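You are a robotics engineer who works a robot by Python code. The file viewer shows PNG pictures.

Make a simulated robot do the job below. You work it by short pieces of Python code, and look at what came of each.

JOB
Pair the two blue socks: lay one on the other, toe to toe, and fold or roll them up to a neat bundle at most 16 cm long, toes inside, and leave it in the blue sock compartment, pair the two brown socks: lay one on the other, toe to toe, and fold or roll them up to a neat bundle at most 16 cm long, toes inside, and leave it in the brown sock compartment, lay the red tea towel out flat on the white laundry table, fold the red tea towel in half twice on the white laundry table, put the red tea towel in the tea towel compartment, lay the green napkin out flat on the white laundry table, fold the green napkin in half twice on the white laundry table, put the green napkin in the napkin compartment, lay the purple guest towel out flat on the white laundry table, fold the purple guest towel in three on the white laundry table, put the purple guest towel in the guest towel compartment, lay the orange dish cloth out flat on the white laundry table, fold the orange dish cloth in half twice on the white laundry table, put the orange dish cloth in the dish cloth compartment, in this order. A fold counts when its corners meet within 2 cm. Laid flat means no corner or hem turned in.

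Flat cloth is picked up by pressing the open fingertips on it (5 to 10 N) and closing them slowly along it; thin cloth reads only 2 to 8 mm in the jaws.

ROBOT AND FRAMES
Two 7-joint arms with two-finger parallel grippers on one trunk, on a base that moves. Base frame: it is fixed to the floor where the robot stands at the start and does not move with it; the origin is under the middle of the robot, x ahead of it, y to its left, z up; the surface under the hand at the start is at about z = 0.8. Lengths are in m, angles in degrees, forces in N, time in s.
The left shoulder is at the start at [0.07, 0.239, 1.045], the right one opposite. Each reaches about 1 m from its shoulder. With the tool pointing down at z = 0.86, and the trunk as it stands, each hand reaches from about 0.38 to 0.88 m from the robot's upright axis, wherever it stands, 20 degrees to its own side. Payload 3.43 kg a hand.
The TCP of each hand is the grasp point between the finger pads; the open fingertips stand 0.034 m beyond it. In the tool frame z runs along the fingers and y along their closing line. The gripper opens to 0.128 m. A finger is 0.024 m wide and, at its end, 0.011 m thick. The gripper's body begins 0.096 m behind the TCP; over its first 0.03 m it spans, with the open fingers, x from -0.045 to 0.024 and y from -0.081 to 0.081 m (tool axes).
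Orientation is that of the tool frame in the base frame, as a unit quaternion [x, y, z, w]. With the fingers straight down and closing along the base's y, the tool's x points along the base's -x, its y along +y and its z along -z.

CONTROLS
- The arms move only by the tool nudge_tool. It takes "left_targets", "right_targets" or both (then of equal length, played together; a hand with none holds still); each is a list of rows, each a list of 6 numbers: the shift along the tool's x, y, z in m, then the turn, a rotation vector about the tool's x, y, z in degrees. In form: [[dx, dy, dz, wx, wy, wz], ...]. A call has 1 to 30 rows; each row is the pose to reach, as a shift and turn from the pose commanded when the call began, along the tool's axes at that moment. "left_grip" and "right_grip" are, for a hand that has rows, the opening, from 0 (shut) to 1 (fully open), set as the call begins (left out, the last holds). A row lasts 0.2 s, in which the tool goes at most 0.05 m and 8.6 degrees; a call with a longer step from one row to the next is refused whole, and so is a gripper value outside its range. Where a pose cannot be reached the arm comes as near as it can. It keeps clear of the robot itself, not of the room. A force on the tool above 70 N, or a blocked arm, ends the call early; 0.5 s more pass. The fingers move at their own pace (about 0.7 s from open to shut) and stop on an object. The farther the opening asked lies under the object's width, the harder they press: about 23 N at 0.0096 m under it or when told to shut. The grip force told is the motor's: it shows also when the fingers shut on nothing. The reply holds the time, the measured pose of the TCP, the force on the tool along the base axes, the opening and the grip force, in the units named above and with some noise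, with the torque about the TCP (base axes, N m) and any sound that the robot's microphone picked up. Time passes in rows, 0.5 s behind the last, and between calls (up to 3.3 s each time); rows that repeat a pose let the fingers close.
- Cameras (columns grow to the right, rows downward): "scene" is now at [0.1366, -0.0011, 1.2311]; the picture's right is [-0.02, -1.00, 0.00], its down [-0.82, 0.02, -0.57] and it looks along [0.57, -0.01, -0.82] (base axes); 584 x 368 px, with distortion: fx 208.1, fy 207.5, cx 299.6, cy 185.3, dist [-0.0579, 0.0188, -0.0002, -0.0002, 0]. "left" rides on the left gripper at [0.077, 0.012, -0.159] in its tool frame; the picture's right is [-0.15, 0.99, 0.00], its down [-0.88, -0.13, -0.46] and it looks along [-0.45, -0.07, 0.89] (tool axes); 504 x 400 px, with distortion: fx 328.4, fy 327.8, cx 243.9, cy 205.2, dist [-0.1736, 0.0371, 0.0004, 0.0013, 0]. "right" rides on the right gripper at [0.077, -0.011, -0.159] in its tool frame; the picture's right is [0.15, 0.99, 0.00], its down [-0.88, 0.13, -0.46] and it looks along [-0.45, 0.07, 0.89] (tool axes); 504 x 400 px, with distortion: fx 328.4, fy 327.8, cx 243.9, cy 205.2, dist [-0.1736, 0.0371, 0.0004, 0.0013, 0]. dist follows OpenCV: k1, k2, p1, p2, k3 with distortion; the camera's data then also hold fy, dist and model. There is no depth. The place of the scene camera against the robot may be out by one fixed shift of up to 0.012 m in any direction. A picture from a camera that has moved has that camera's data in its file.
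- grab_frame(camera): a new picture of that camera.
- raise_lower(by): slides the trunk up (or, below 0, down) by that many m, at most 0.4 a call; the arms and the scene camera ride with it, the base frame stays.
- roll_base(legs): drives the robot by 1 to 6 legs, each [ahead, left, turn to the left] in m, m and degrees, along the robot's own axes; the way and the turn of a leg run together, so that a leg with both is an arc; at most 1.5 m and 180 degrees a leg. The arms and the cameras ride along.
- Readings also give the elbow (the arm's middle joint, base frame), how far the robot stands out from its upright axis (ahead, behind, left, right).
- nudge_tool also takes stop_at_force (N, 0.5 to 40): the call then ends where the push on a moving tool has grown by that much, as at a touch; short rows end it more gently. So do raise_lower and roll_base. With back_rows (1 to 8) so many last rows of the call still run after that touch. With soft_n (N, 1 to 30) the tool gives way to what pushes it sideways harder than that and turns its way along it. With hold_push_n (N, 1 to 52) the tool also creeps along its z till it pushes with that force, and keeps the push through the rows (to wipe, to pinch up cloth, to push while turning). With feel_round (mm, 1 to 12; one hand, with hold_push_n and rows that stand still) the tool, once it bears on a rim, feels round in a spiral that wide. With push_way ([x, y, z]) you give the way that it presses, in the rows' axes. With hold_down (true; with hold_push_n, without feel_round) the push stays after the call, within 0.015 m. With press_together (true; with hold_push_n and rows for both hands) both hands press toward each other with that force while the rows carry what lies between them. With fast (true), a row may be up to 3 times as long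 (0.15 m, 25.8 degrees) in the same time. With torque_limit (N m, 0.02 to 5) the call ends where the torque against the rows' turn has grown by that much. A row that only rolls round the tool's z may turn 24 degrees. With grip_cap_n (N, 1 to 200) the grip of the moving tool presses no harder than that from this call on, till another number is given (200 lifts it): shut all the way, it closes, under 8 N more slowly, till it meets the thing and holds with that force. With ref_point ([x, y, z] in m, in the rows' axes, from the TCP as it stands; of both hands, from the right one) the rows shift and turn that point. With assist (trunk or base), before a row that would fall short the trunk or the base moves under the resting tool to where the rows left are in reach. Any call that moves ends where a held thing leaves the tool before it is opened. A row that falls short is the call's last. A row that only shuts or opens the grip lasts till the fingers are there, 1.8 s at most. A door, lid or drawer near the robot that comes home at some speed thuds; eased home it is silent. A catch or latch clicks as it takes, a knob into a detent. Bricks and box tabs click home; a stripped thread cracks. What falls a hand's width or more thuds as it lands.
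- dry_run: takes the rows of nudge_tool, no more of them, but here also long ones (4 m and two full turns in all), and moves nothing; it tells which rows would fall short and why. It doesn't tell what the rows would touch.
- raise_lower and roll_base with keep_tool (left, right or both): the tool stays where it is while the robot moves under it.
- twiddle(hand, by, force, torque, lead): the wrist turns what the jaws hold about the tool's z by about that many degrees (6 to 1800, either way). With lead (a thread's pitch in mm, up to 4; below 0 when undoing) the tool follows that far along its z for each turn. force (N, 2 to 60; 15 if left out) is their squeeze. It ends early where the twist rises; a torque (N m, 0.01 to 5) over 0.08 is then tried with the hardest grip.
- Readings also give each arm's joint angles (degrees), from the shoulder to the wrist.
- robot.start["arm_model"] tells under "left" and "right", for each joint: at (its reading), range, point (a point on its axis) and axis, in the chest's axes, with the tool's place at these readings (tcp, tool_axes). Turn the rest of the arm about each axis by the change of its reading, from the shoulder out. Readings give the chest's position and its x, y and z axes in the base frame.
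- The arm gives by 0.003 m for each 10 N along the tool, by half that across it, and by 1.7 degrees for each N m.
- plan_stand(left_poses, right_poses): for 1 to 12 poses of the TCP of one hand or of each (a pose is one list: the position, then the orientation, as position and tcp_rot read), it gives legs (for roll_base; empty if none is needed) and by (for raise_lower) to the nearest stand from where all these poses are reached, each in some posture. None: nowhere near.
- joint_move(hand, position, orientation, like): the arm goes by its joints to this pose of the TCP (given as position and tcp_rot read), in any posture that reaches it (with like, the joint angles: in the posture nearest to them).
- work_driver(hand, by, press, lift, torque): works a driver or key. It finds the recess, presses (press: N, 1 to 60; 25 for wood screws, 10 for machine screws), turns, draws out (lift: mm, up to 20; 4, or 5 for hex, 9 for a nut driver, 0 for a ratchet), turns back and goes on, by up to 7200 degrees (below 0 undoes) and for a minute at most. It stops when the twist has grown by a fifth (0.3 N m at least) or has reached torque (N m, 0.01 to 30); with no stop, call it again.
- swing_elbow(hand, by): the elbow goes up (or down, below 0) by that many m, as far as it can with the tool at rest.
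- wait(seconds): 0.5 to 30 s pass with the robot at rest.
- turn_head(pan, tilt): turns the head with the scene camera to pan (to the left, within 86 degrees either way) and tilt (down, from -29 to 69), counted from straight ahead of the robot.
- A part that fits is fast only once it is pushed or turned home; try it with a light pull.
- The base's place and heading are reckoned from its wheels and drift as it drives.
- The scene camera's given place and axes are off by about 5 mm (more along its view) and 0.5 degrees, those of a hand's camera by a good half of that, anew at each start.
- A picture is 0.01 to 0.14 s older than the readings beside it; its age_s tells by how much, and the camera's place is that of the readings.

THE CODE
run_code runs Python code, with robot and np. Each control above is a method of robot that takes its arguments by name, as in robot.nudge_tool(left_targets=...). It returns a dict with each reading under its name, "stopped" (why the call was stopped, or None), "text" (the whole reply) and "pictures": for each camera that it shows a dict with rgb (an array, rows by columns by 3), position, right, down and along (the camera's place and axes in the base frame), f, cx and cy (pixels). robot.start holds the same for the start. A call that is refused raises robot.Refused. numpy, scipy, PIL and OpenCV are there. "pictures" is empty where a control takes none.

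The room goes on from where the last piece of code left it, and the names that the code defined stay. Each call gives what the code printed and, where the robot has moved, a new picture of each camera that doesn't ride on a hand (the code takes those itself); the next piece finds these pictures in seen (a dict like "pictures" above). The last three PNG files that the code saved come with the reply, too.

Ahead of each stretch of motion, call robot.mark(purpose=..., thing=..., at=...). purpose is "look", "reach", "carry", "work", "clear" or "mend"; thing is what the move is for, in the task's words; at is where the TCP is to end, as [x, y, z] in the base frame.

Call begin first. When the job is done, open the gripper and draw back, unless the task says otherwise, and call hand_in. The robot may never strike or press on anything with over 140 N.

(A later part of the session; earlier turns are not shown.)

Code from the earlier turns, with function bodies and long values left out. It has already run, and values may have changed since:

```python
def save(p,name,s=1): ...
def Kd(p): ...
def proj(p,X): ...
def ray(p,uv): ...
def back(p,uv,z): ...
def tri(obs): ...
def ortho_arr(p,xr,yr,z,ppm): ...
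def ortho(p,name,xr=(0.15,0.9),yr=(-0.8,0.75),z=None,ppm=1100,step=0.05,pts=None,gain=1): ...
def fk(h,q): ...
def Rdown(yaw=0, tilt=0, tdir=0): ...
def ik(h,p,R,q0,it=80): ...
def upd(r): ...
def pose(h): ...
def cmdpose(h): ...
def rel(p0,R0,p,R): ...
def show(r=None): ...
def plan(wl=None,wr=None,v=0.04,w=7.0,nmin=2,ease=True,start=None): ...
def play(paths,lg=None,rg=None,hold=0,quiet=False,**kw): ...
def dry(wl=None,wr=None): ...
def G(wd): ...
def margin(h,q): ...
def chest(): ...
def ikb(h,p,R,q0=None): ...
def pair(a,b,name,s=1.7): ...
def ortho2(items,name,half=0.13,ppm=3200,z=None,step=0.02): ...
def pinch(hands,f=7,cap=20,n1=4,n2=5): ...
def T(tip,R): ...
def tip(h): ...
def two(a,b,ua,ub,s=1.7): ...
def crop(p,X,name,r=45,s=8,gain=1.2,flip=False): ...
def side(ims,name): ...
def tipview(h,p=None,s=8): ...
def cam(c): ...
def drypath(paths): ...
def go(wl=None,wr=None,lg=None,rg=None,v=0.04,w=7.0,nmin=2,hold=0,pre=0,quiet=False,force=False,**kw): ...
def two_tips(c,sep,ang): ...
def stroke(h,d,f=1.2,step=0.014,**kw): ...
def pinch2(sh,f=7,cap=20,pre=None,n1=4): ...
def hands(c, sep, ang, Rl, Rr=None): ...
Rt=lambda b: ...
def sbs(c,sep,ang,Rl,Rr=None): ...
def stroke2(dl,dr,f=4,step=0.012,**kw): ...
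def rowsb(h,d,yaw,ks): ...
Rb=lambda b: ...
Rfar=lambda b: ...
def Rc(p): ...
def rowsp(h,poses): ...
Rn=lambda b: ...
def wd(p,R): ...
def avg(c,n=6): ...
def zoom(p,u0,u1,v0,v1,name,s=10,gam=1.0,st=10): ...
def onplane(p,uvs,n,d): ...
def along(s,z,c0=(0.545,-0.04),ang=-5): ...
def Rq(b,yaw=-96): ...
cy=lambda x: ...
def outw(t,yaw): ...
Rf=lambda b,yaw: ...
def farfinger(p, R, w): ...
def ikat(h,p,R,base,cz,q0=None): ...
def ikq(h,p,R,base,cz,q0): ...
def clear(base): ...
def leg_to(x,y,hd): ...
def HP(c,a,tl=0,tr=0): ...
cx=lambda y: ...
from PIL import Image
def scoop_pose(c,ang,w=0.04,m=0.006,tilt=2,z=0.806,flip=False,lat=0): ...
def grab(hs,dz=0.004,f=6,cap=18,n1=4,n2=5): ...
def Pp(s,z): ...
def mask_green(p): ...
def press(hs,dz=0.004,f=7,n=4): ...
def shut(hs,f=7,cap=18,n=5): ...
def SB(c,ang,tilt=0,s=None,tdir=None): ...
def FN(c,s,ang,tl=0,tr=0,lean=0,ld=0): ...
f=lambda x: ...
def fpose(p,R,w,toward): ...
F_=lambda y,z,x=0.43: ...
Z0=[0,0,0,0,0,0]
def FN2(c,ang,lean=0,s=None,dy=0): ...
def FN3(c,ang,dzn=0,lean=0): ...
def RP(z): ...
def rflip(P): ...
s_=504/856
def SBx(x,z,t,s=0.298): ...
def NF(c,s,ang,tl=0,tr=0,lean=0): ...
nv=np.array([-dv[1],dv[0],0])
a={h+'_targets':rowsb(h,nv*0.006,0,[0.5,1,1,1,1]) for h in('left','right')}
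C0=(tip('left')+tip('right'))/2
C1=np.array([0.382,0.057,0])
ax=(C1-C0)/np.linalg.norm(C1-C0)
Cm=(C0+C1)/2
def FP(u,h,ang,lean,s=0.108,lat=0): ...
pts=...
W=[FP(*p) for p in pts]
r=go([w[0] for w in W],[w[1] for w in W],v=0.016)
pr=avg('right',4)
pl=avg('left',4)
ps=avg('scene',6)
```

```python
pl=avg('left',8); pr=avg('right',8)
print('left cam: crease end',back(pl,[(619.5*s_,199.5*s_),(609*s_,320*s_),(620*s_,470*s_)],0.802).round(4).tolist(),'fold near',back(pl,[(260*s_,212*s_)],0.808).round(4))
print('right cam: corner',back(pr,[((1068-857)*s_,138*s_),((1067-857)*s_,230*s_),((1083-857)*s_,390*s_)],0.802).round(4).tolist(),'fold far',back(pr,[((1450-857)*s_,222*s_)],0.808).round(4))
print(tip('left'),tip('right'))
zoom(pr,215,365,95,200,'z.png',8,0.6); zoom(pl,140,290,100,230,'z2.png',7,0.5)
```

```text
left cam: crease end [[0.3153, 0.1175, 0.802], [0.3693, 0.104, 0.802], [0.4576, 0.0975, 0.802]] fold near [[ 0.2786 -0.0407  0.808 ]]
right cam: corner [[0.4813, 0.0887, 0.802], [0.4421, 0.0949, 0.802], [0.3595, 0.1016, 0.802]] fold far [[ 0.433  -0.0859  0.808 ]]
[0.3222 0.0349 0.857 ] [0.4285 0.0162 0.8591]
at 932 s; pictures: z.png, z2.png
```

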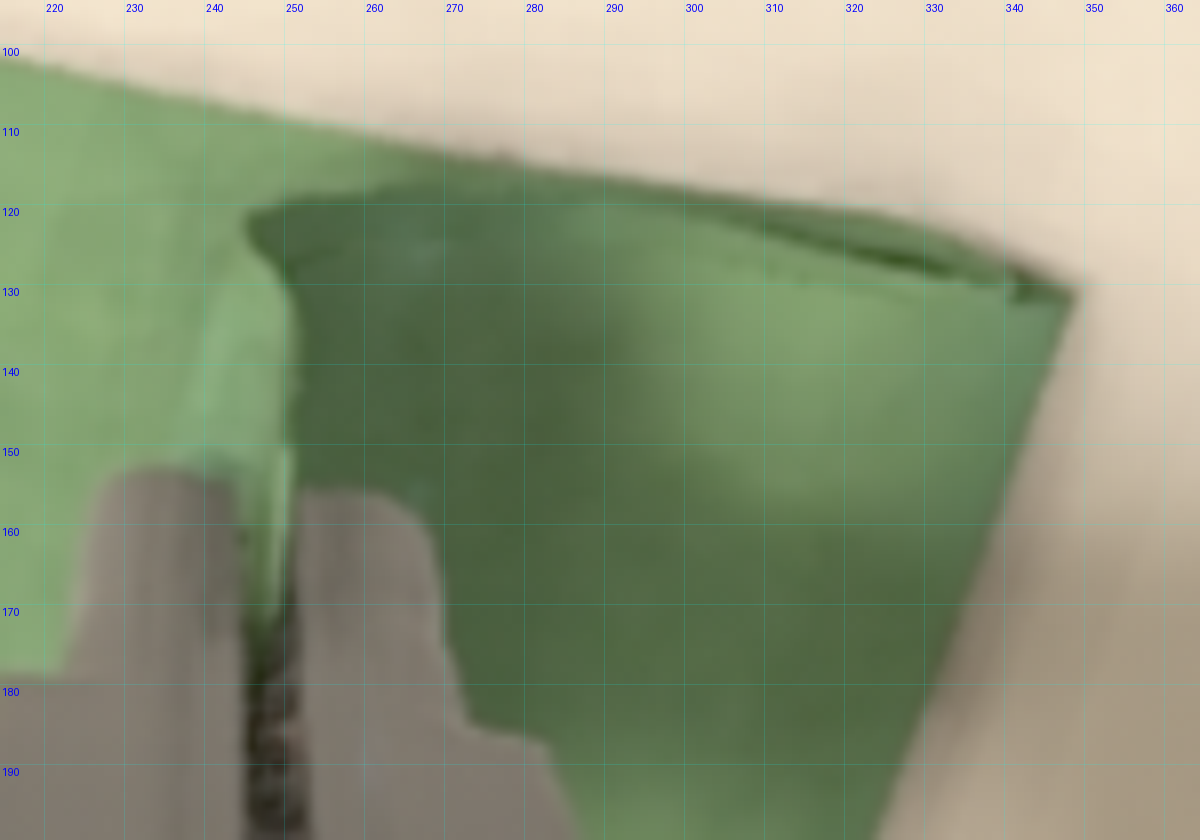

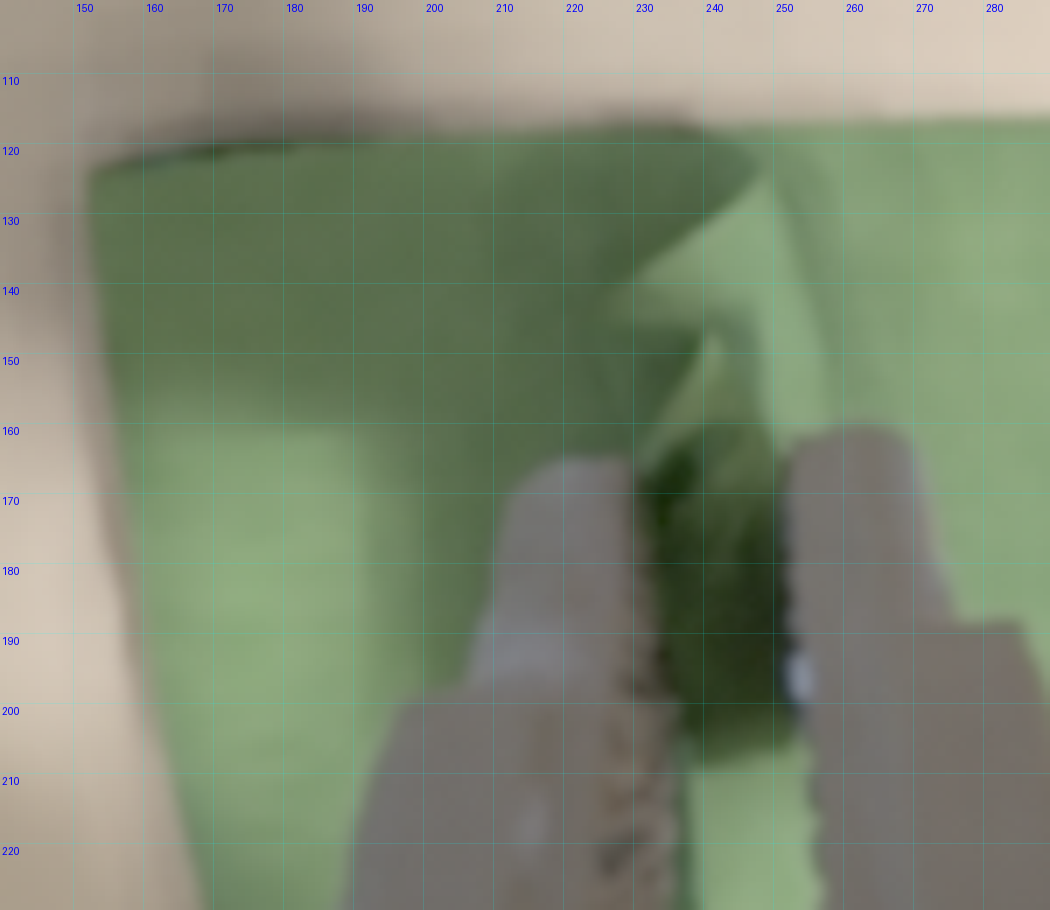

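```python
CF=np.array([0.3893,0.0595]); AF=-9.2
def FQ(d,z,lean,ang=AF,s=0.108,lat=0):
    c=CF+np.array([0.25,0.968])*d+np.array([0.968,-0.25])*lat; return NF((c[0],c[1],z),s,ang,0,0,lean)
W=[FQ(-0.018,0.843,-15,lat=-0.002),FQ(-0.006,0.825,-17),FQ(-0.001,0.811,-18)]
robot.mark(purpose='work',thing='green napkin',at=W[-1][1][0].tolist())
r=go([w[0] for w in W],[w[1] for w in W],v=0.01)
pr=avg('right',6); pl=avg('left',6); pair(pl,pr,'h.png')
print('left cam: crease end',tip('left'),tip('right'))
```

```text
t 934.1 stopped: None | chest [-0.0786, -0.0027, 1.3549] base [-0.0835, -0.0085, -6.4]
  left [0.3356, 0.0773, 0.8435] q [0.082, 0.984, -0.155, -0.011] F [0.5, 0.2, 0.3] w 0.0125 gf 16.3 J [44.9, 44.5, -83.5, 120.6, 54.5, -67.4, 72.0]
  right [0.4425, 0.0608, 0.8431] q [0.984, -0.08, -0.014, 0.157] F [0.5, 0.6, 0.2] w 0.0028 gf 22.9 J [68.8, -13.5, -109.1, 64.1, -104.7, 87.1, 86.7]
  >> left joints allow a turn about the tool's z of: [140.0, -150.0] / right joints allow a turn about the tool's z of: [90.0, -140.0]
left cam: crease end [0.334  0.067  0.8111] [0.4407 0.0504 0.8108]
at 934 s; pictures: scene, h.png
```

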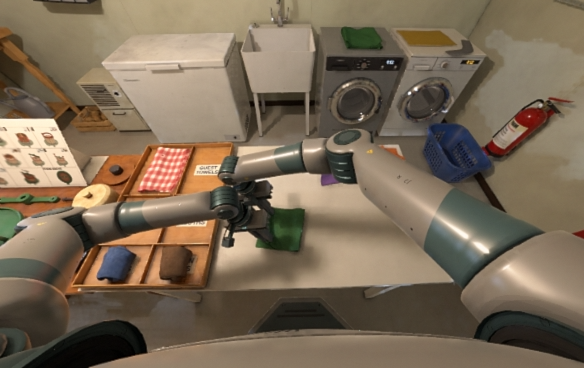

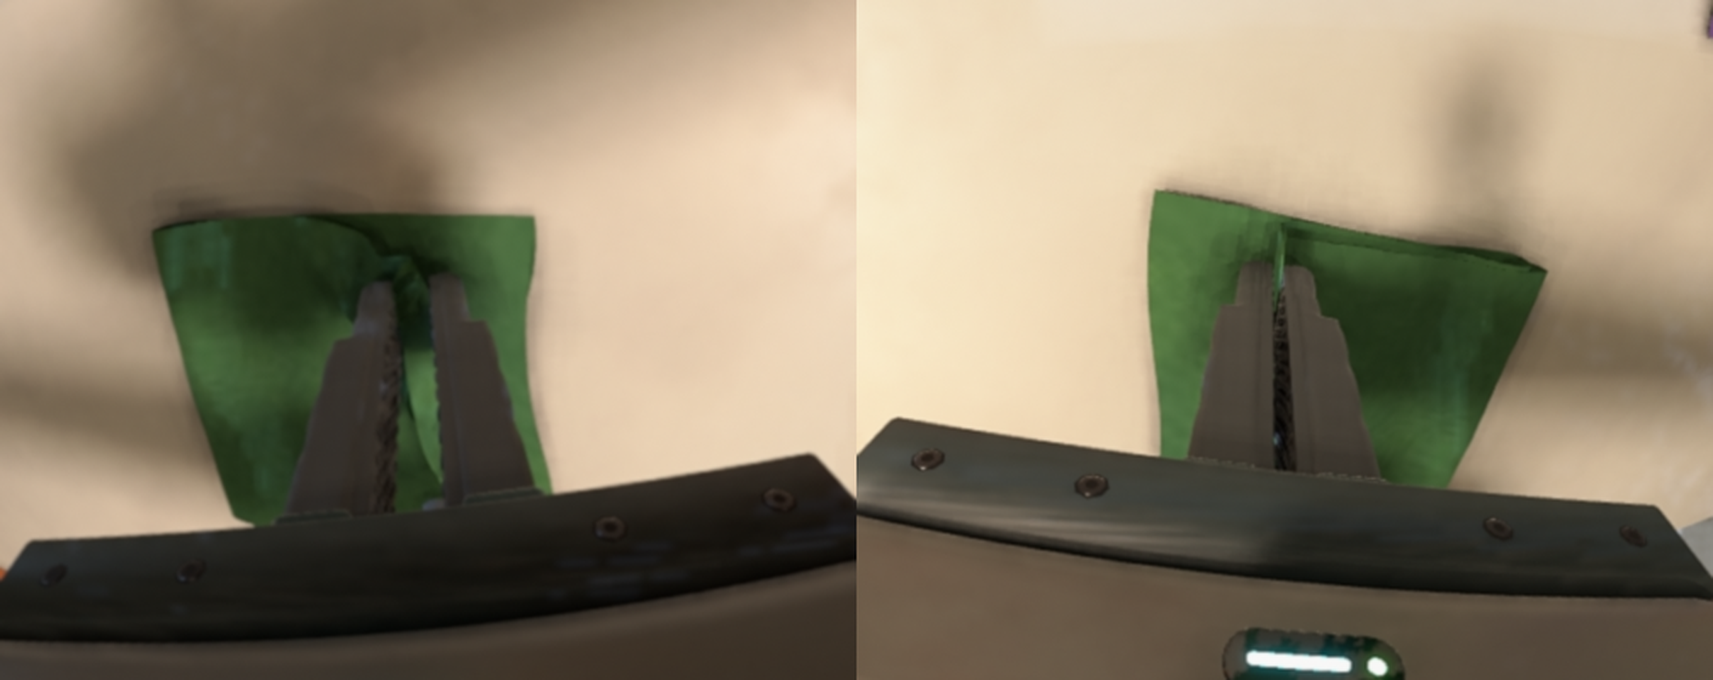

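```python
print('L: crease end',back(pl,[(534*s_,216*s_)],0.802).round(4),'fold near',back(pl,[(153*s_,231*s_)],0.808).round(4))
print('R: corner',back(pr,[((1156-857)*s_,191*s_)],0.802).round(4),'fold far',back(pr,[((1547-857)*s_,271*s_)],0.808).round(4),'top edge at grip',back(pr,[((1283-857)*s_,226*s_),((1290-857)*s_,236*s_)],0.81).round(4).tolist())
zoom(pr,165,415,95,200,'z.png',6,0.55); zoom(pl,170,330,110,230,'z2.png',7,0.45)
```

```text
L: crease end [[0.3146 0.1159 0.802 ]] fold near [[ 0.2795 -0.0423  0.808 ]]
R: corner [[0.4816 0.088  0.802 ]] fold far [[ 0.4322 -0.0871  0.808 ]] top edge at grip [[0.4666, 0.0453, 0.81], [0.4626, 0.0426, 0.81]]
at 934 s; pictures: z.png, z2.png
```

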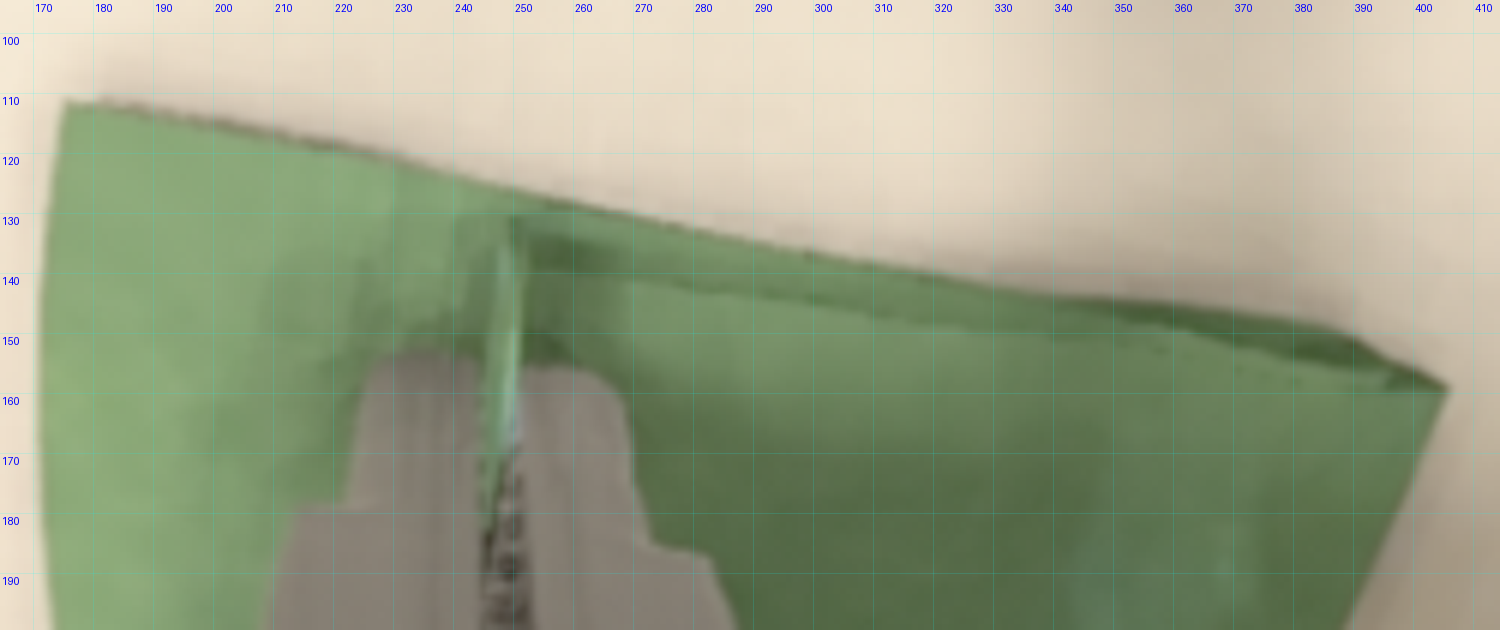

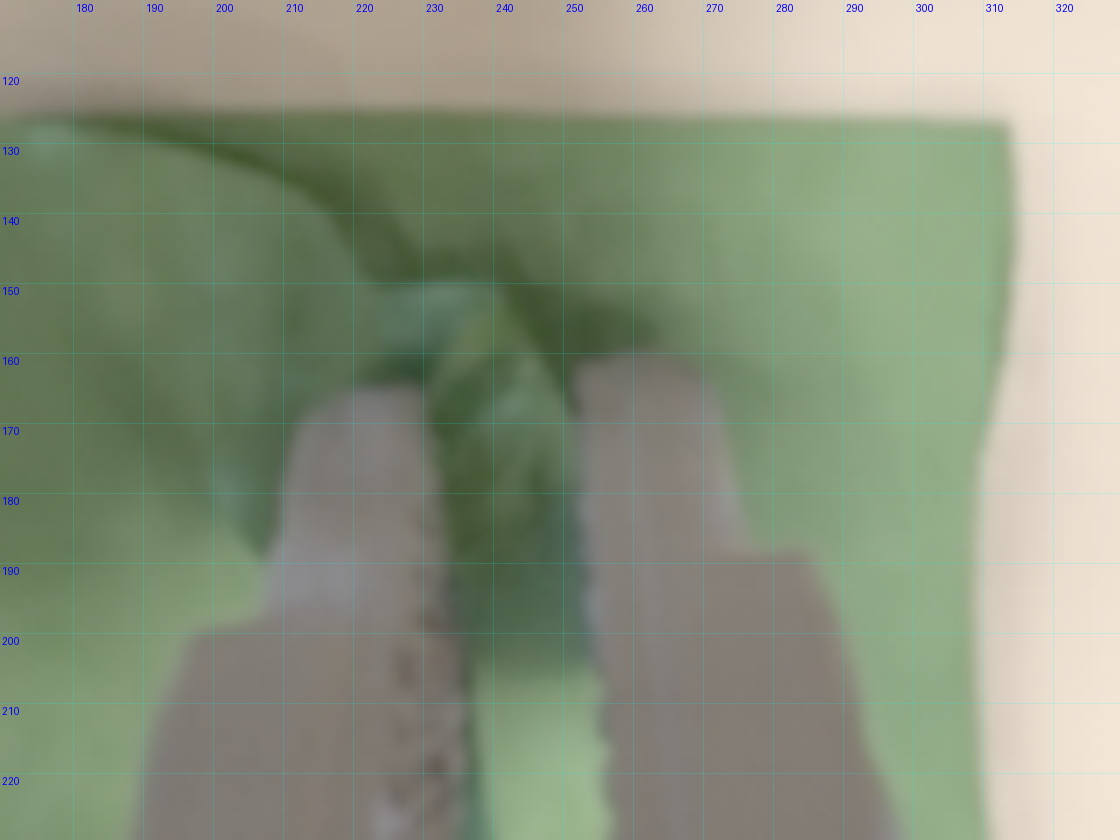

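```python
ps=avg('scene',10); zoom(ps,250,315,195,260,'z.png',14,0.7,st=5)
zoom(pl,110,200,270,330,'z2.png',10,0.5)
print(tri([(pl,(234*s_,517*s_)),(pr,(405.7,159.3))]))
print(pl['position'],pr['position'])
```

```text
(array([ 0.4371, -0.0769,  0.8162]), [0.0005, 0.0005])
[0.2703 0.1475 0.9924] [0.5289 0.1078 0.9911]
at 934 s; pictures: z.png, z2.png
```

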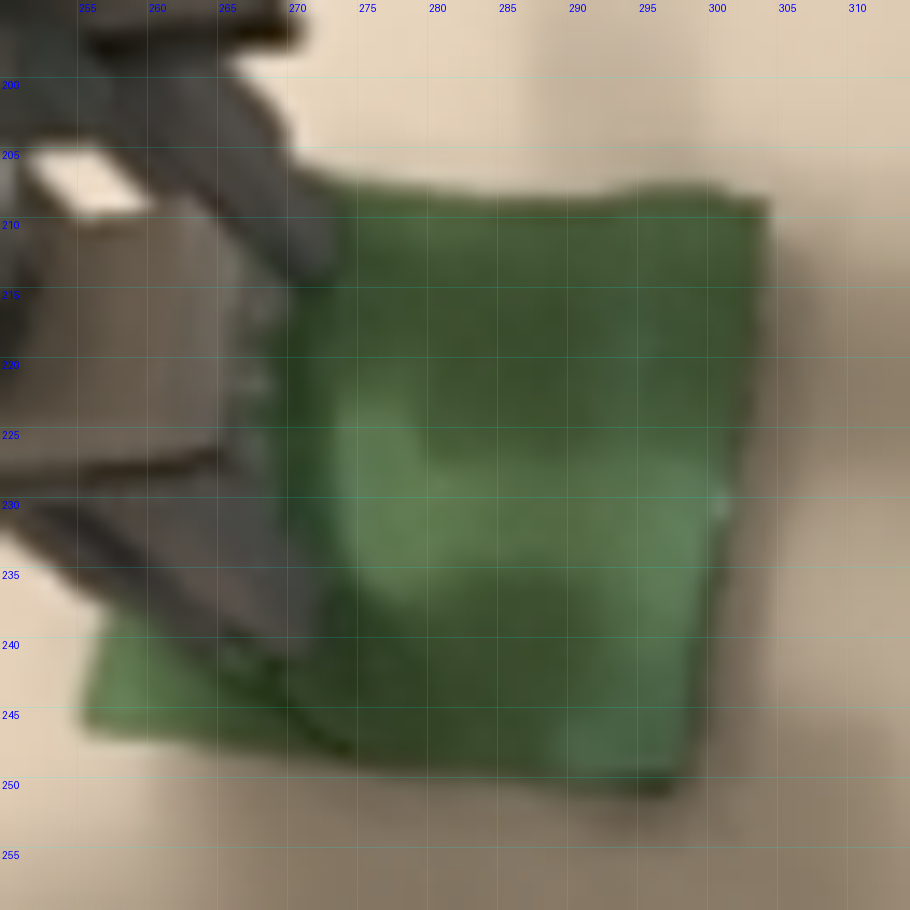

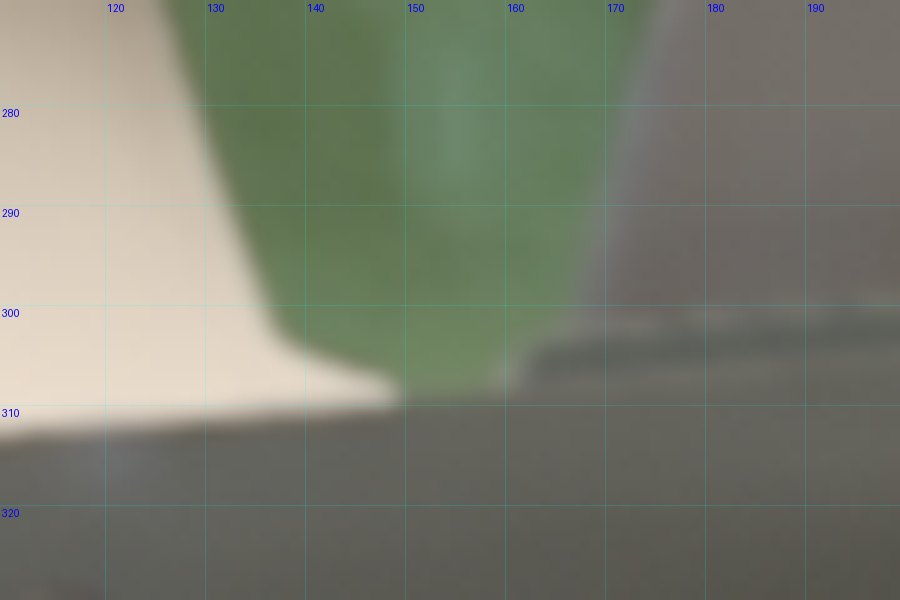

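```python
a,b=FQ(0.005,0.8095,-6,lat=0.003)
r=go([a],[b],v=0.005,w=4,quiet=True)
W=[FQ(0.02,0.8105,-4,lat=0.003),FQ(0.055,0.8105,-2,lat=0.003),FQ(0.075,0.813,0,lat=0.003),FQ(0.08,0.835,0,s=0.112,lat=0.003),FQ(0.06,0.86,0,s=0.115,lat=0.003)]
robot.mark(purpose='clear',thing='green napkin',at=W[-1][1][0].tolist())
r=go([w[0] for w in W],[w[1] for w in W],lg=G(0.045),rg=G(0.045),v=0.012)
pr=avg('right',6); pl=avg('left',6); pair(pl,pr,'h.png'); ps=avg('scene',10); zoom(ps,240,315,195,260,'z.png',12,0.7,st=5)
```

```text
t 938.7 stopped: None | chest [-0.0772, -0.0025, 1.3534] base [-0.0835, -0.0085, -6.4]
  left [0.3518, 0.126, 0.8947] q [0.082, 0.997, 0.002, -0.001] F [0.4, -0.2, -0.6] w 0.0448 gf 0.0 J [53.6, 42.7, -85.4, 126.1, 56.4, -89.4, 79.7]
  right [0.4639, 0.1079, 0.895] q [0.997, -0.078, 0.0, -0.001] F [-0.3, -0.4, 0.3] w 0.0448 gf 0.1 J [71.7, -7.6, -101.0, 73.9, -105.8, 77.1, 87.6]
  >> left joints allow a turn about the tool's z of: [140.0, -110.0] / right joints allow a turn about the tool's z of: [110.0, -140.0]
at 939 s; pictures: scene, h.png, z.png
```

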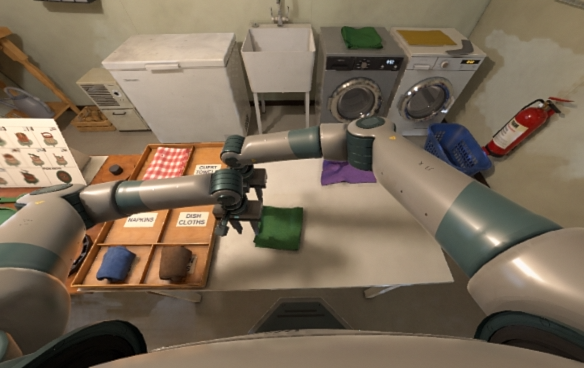

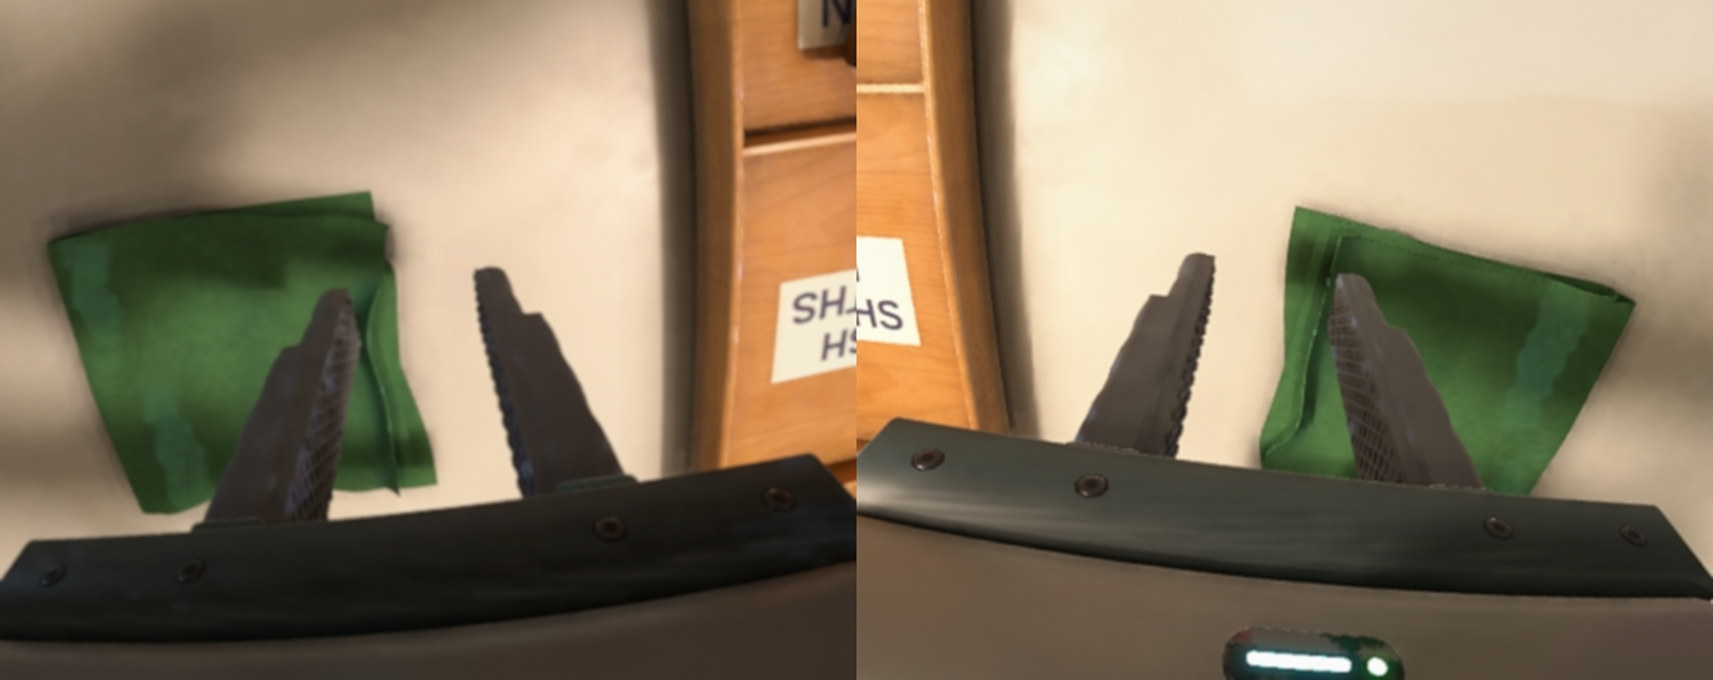

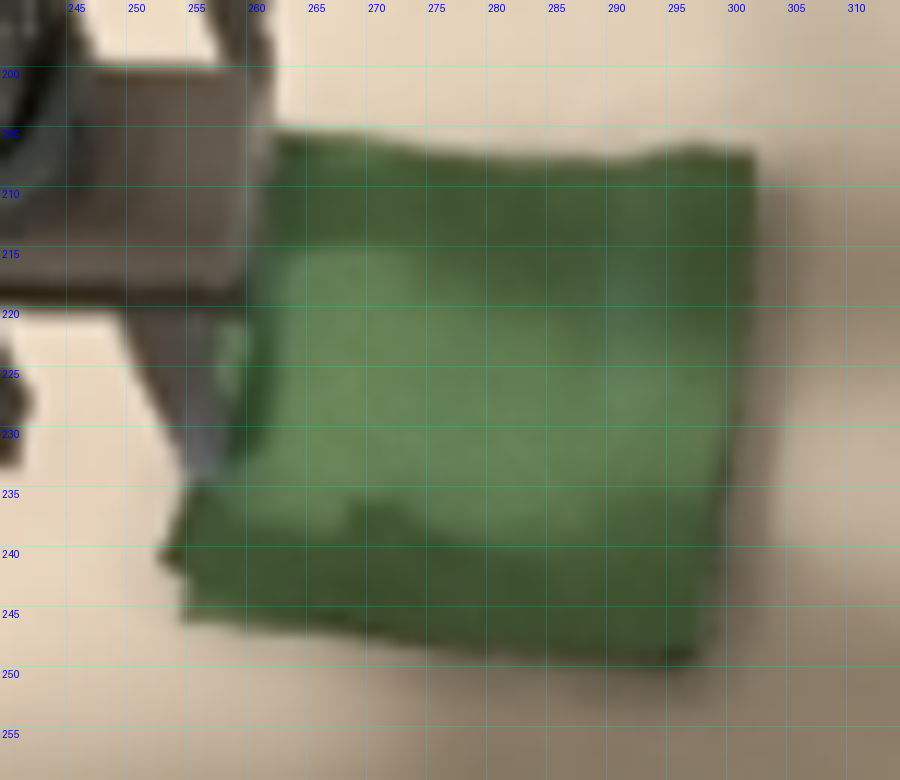

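```python
pl=avg('left',10); pr=avg('right',10)
zoom(pr,225,345,105,290,'z.png',6,0.55); zoom(pl,170,280,100,305,'z2.png',6,0.5)
```

```text
at 939 s; pictures: z.png, z2.png
```

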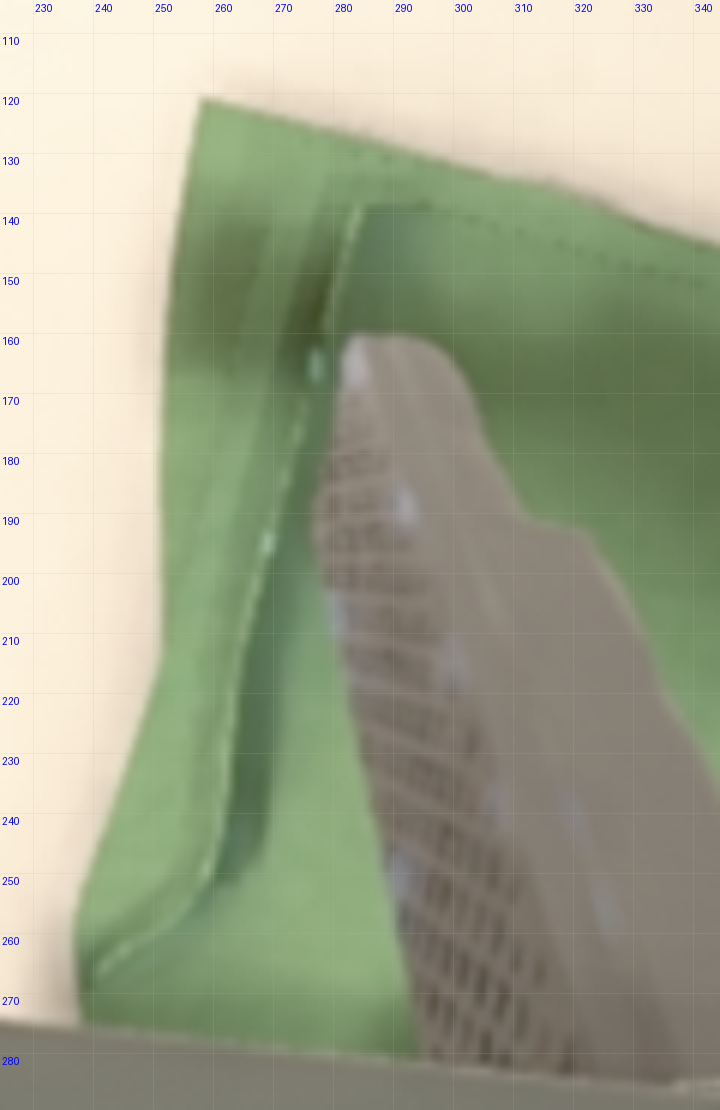

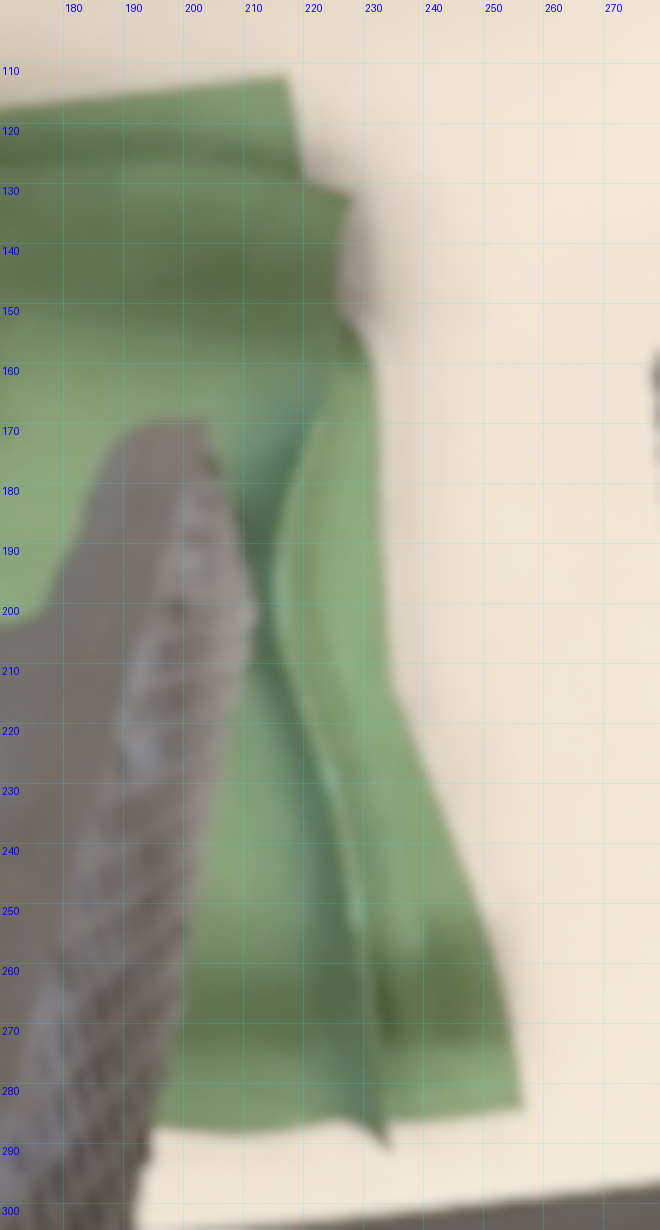

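```python
print('top corner',tri([(pl,(234.5,291)),(pr,(284,138.5))]))
print('low corner',tri([(pl,(256.8,284)),(pr,(258,120.7))]))
print('2nd?',back(pr,[(279,133),(268,175),(260,200)],0.806).round(4).tolist())
print('hinge',back(pr,[(295,139),(274,185),(269,215),(268,240)],0.805).round(4).tolist())
print('near',back(pl,[(217.5,112),(228,133)],0.804).round(4).tolist())
def enh(p,u0,u1,v0,v1,name,s=10,lo=None,hi=None,st=10):
    a=np.asarray(p['rgb'],float)[v0:v1,u0:u1].mean(2); 
    g=np.asarray(p['rgb'],float)[v0:v1,u0:u1]; m=(g[...,1]>g[...,0]*1.1)
    lo=np.percentile(a[m],2) if lo is None else lo; hi=np.percentile(a[m],99) if hi is None else hi
    q=dict(p); b=np.zeros_like(np.asarray(p['rgb'],float)); b[v0:v1,u0:u1]=np.clip((a-lo)/(hi-lo),0,1)[...,None]*255; q['rgb']=b
    return zoom(q,u0,u1,v0,v1,name,s,1.0,st)
pr=avg('right',20); enh(pr,240,345,110,220,'z.png',10)
```

```text
top corner (array([0.4741, 0.0785, 0.8167]), [0.0013, 0.0013])
low corner (array([0.4843, 0.0976, 0.802 ]), [0.0017, 0.0017])
2nd? [[0.4752, 0.0798, 0.806], [0.4401, 0.0876, 0.806], [0.4173, 0.0938, 0.806]]
hinge [[0.4701, 0.067, 0.805], [0.4307, 0.0823, 0.805], [0.4021, 0.0857, 0.805], [0.376, 0.0859, 0.805]]
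near [[0.3161, 0.1185, 0.804], [0.334, 0.1208, 0.804]]
at 939 s; pictures: z.png
```

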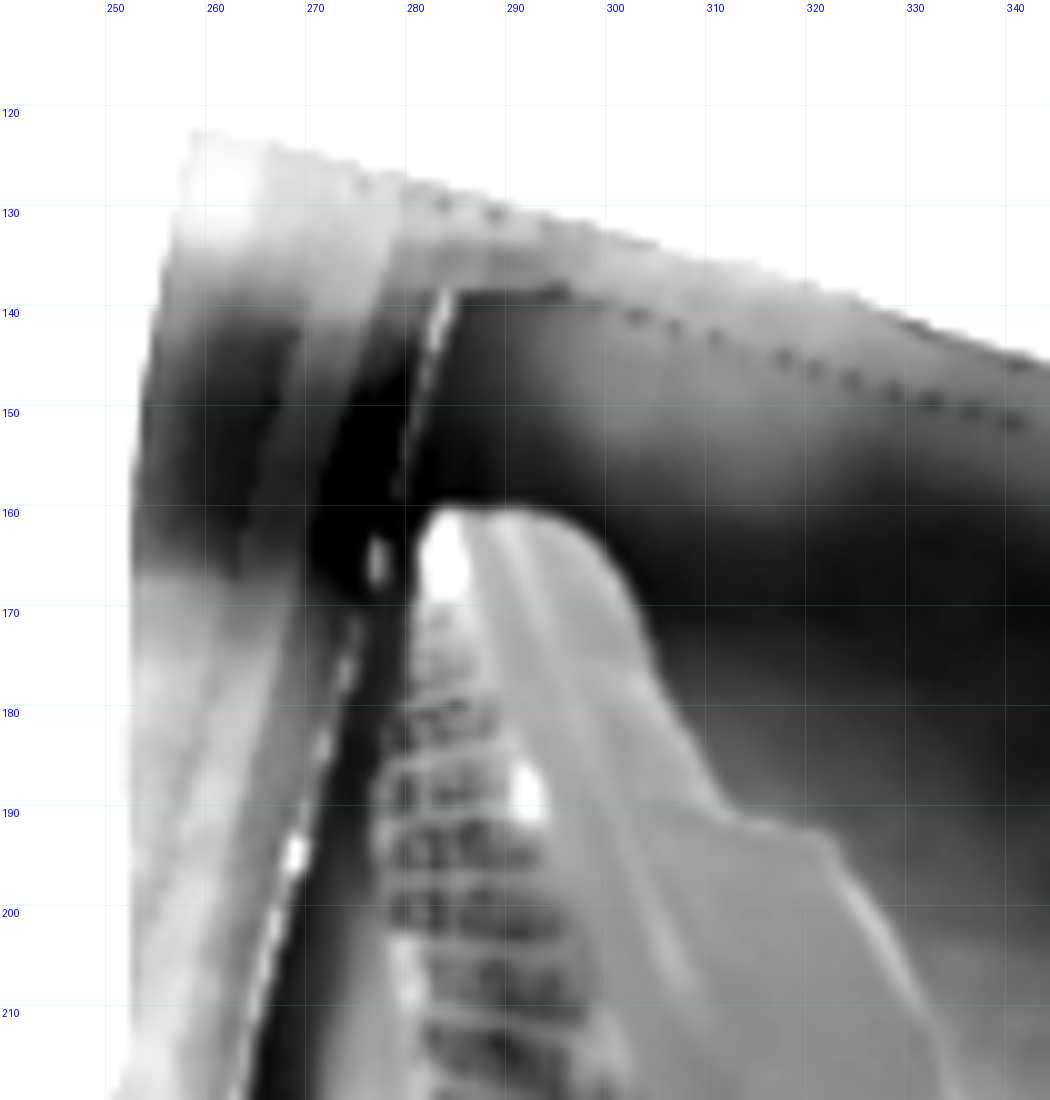

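```python
pl=avg('left',16)
def ortho2(pa_,pb_,xr,yr,z,ppm,ga=1.9,gb=1.5,name='o.png',step=0.02):
    a=ortho(pa_,name,xr=xr,yr=yr,z=z,ppm=ppm,step=step,gain=ga); b=ortho(pb_,name,xr=xr,yr=yr,z=z,ppm=ppm,step=step,gain=gb)
    im=Image.new('RGB',(a.width*2,a.height)); im.paste(a,(0,0)); im.paste(b,(a.width,0)); im.save(name)
ortho2(pl,pr,(0.26,0.51),(-0.10,0.14),0.805,3800,2.3,2.0)
print(back(pr,[(271,130),(263,165),(253,205)],0.804).round(4).tolist())
```

```text
[[0.4771, 0.0859, 0.804], [0.4481, 0.0917, 0.804], [0.4115, 0.0997, 0.804]]
at 939 s; pictures: o.png
```

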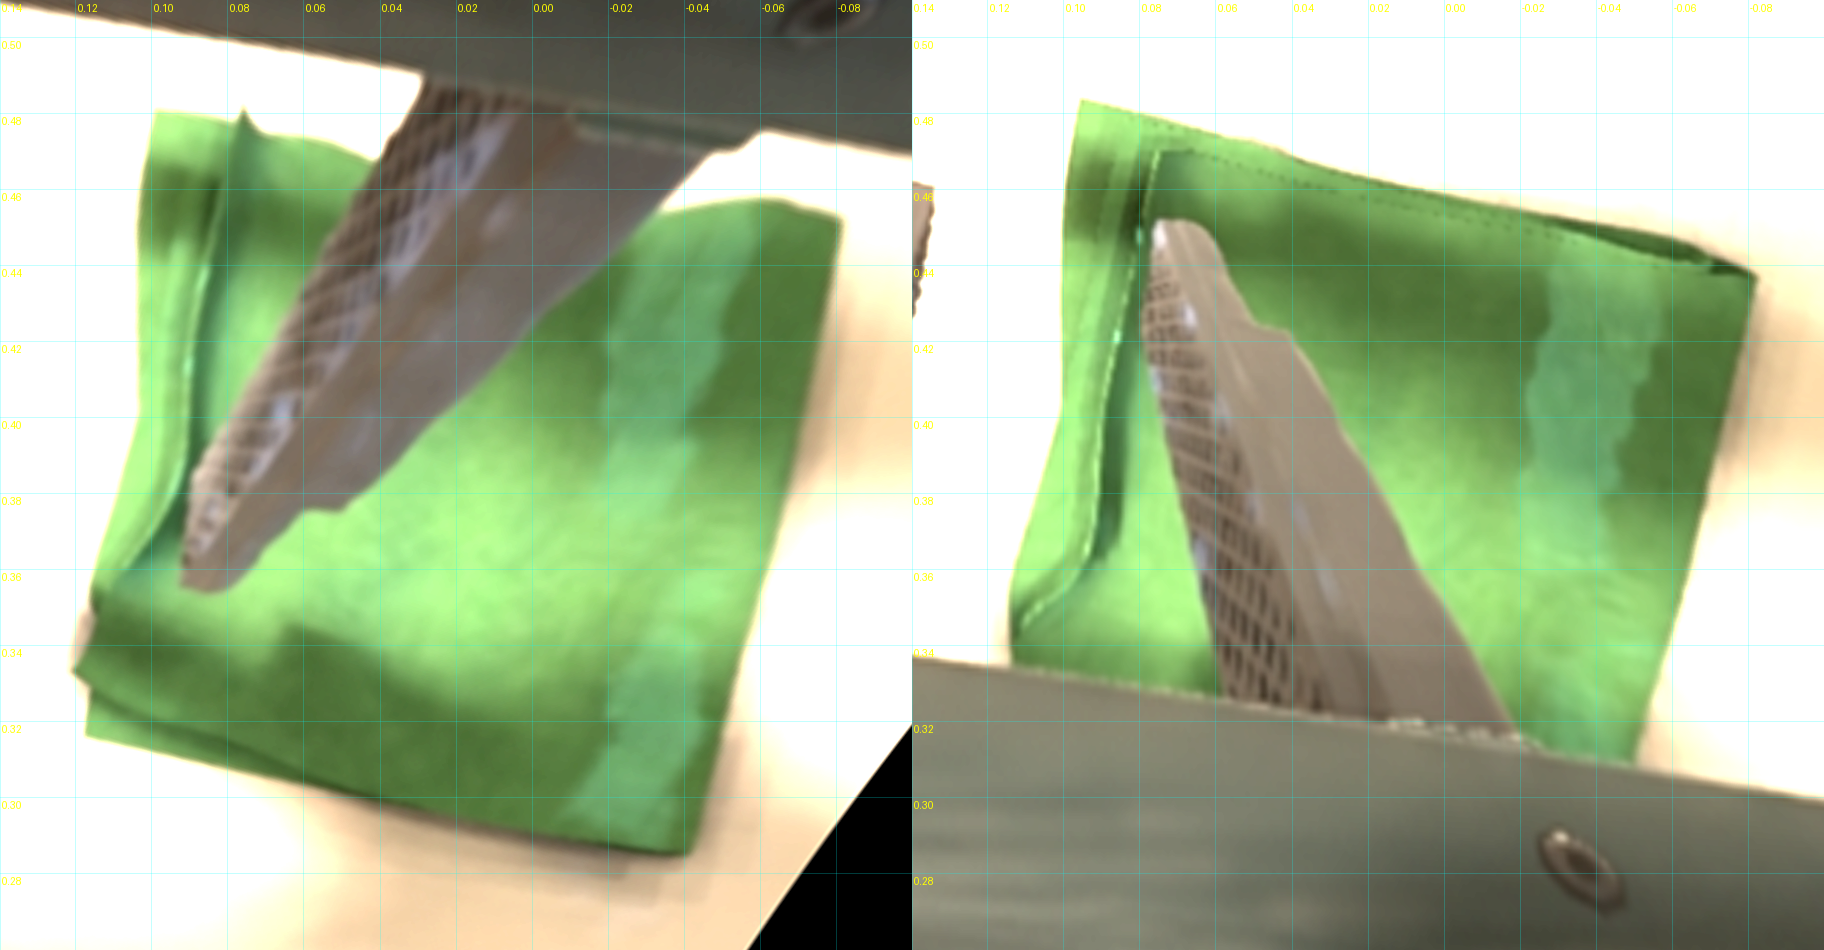

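```python
RH=Rdown(-192)   # closing line across the hem
robot.mark(purpose='work',thing='green napkin',at=[0.455,0.077,0.842])
r=go(wr=[T((0.456,0.082,0.835),RH),T((0.4545,0.0775,0.8085),RH)],rg=G(0.026),v=0.014)
pr=avg('right',6); pl=avg('left',6); pair(pl,pr,'h.png')
```

```text
t 940.3 stopped: None | chest [-0.0773, -0.0028, 1.3534] base [-0.0835, -0.0085, -6.4]
  left [0.3518, 0.126, 0.8947] q [0.082, 0.997, 0.002, -0.001] F [0.6, -0.3, -0.4] w 0.0448 gf 0.0 J [53.6, 42.8, -85.4, 126.1, 56.4, -89.4, 79.7]
  right [0.4551, 0.0761, 0.8419] q [0.995, -0.104, -0.001, 0.001] F [-0.4, 0.0, 0.5] w 0.0256 gf 0.0 J [67.7, -4.4, -103.5, 74.6, -109.3, 73.7, 90.0]
  >> right joints allow a turn about the tool's z of: [110.0, -260.0]
at 940 s; pictures: scene, h.png
```

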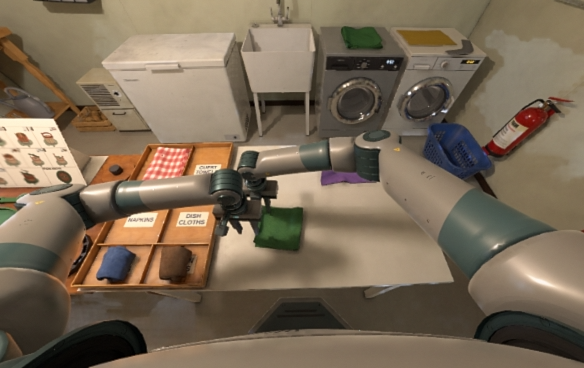

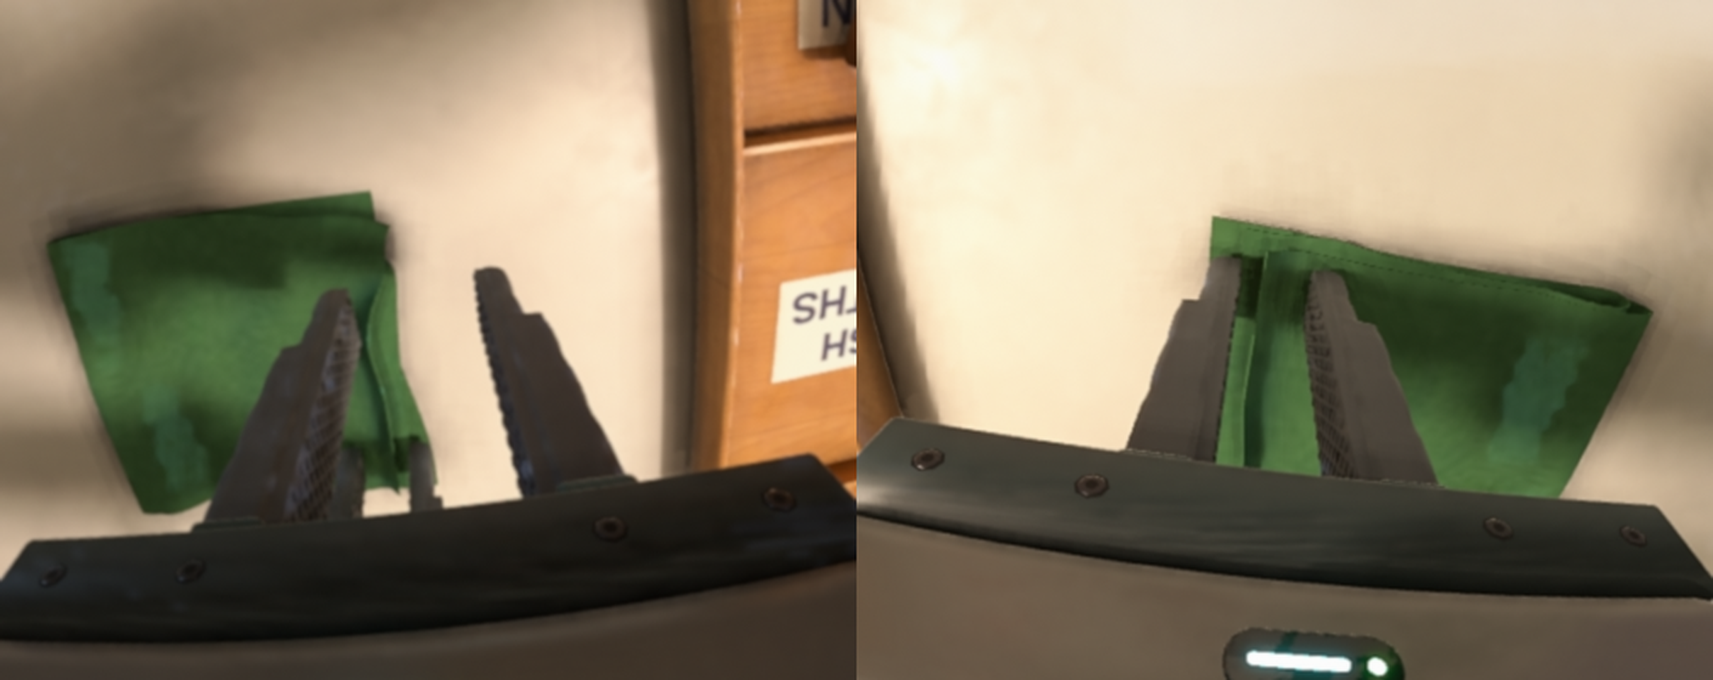

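```python
r=upd(robot.nudge_tool(right_targets=[Z0]*2,right_grip=0,grip_cap_n=15)); show(r)
r=go(wr=[T((0.4575,0.082,0.811),RH),T((0.4615,0.0875,0.809),RH)],v=0.004,nmin=3)
pr=avg('right',8); pl=avg('left',6); pair(pl,pr,'h.png'); enh(pr,190,330,105,190,'z.png',9)
```

```text
t 941.6 stopped: None | chest [-0.0773, -0.0027, 1.3534] base [-0.0835, -0.0085, -6.4]
  left [0.3518, 0.1259, 0.8947] q [0.082, 0.997, 0.002, -0.001] F [-0.3, 0.6, -0.4] w 0.0448 gf 0.1 J [53.6, 42.7, -85.4, 126.1, 56.4, -89.4, 79.7]
  right [0.4549, 0.0763, 0.8416] q [0.995, -0.104, 0.0, 0.0] F [-0.8, -0.7, -0.2] w 0.0017 gf 23.2 J [67.7, -4.4, -103.5, 74.7, -109.5, 73.6, 90.1]
  >> right joints allow a turn about the tool's z of: [110.0, -260.0]
t 943.0 stopped: None | chest [-0.0773, -0.0027, 1.3534] base [-0.0835, -0.0085, -6.4]
  left [0.3519, 0.126, 0.8947] q [0.082, 0.997, 0.002, -0.001] F [0.4, 0.4, 1.2] w 0.0448 gf 0.1 J [53.6, 42.7, -85.4, 126.1, 56.4, -89.4, 79.7]
  right [0.4605, 0.0879, 0.844] q [0.995, -0.104, 0.004, 0.001] F [0.2, 0.3, -0.2] w 0.0018 gf 13.8 J [67.7, -6.2, -103.2, 72.1, -109.3, 73.7, 89.2]
  >> right joints allow a turn about the tool's z of: [110.0, -260.0]
at 943 s; pictures: scene, h.png, z.png
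```

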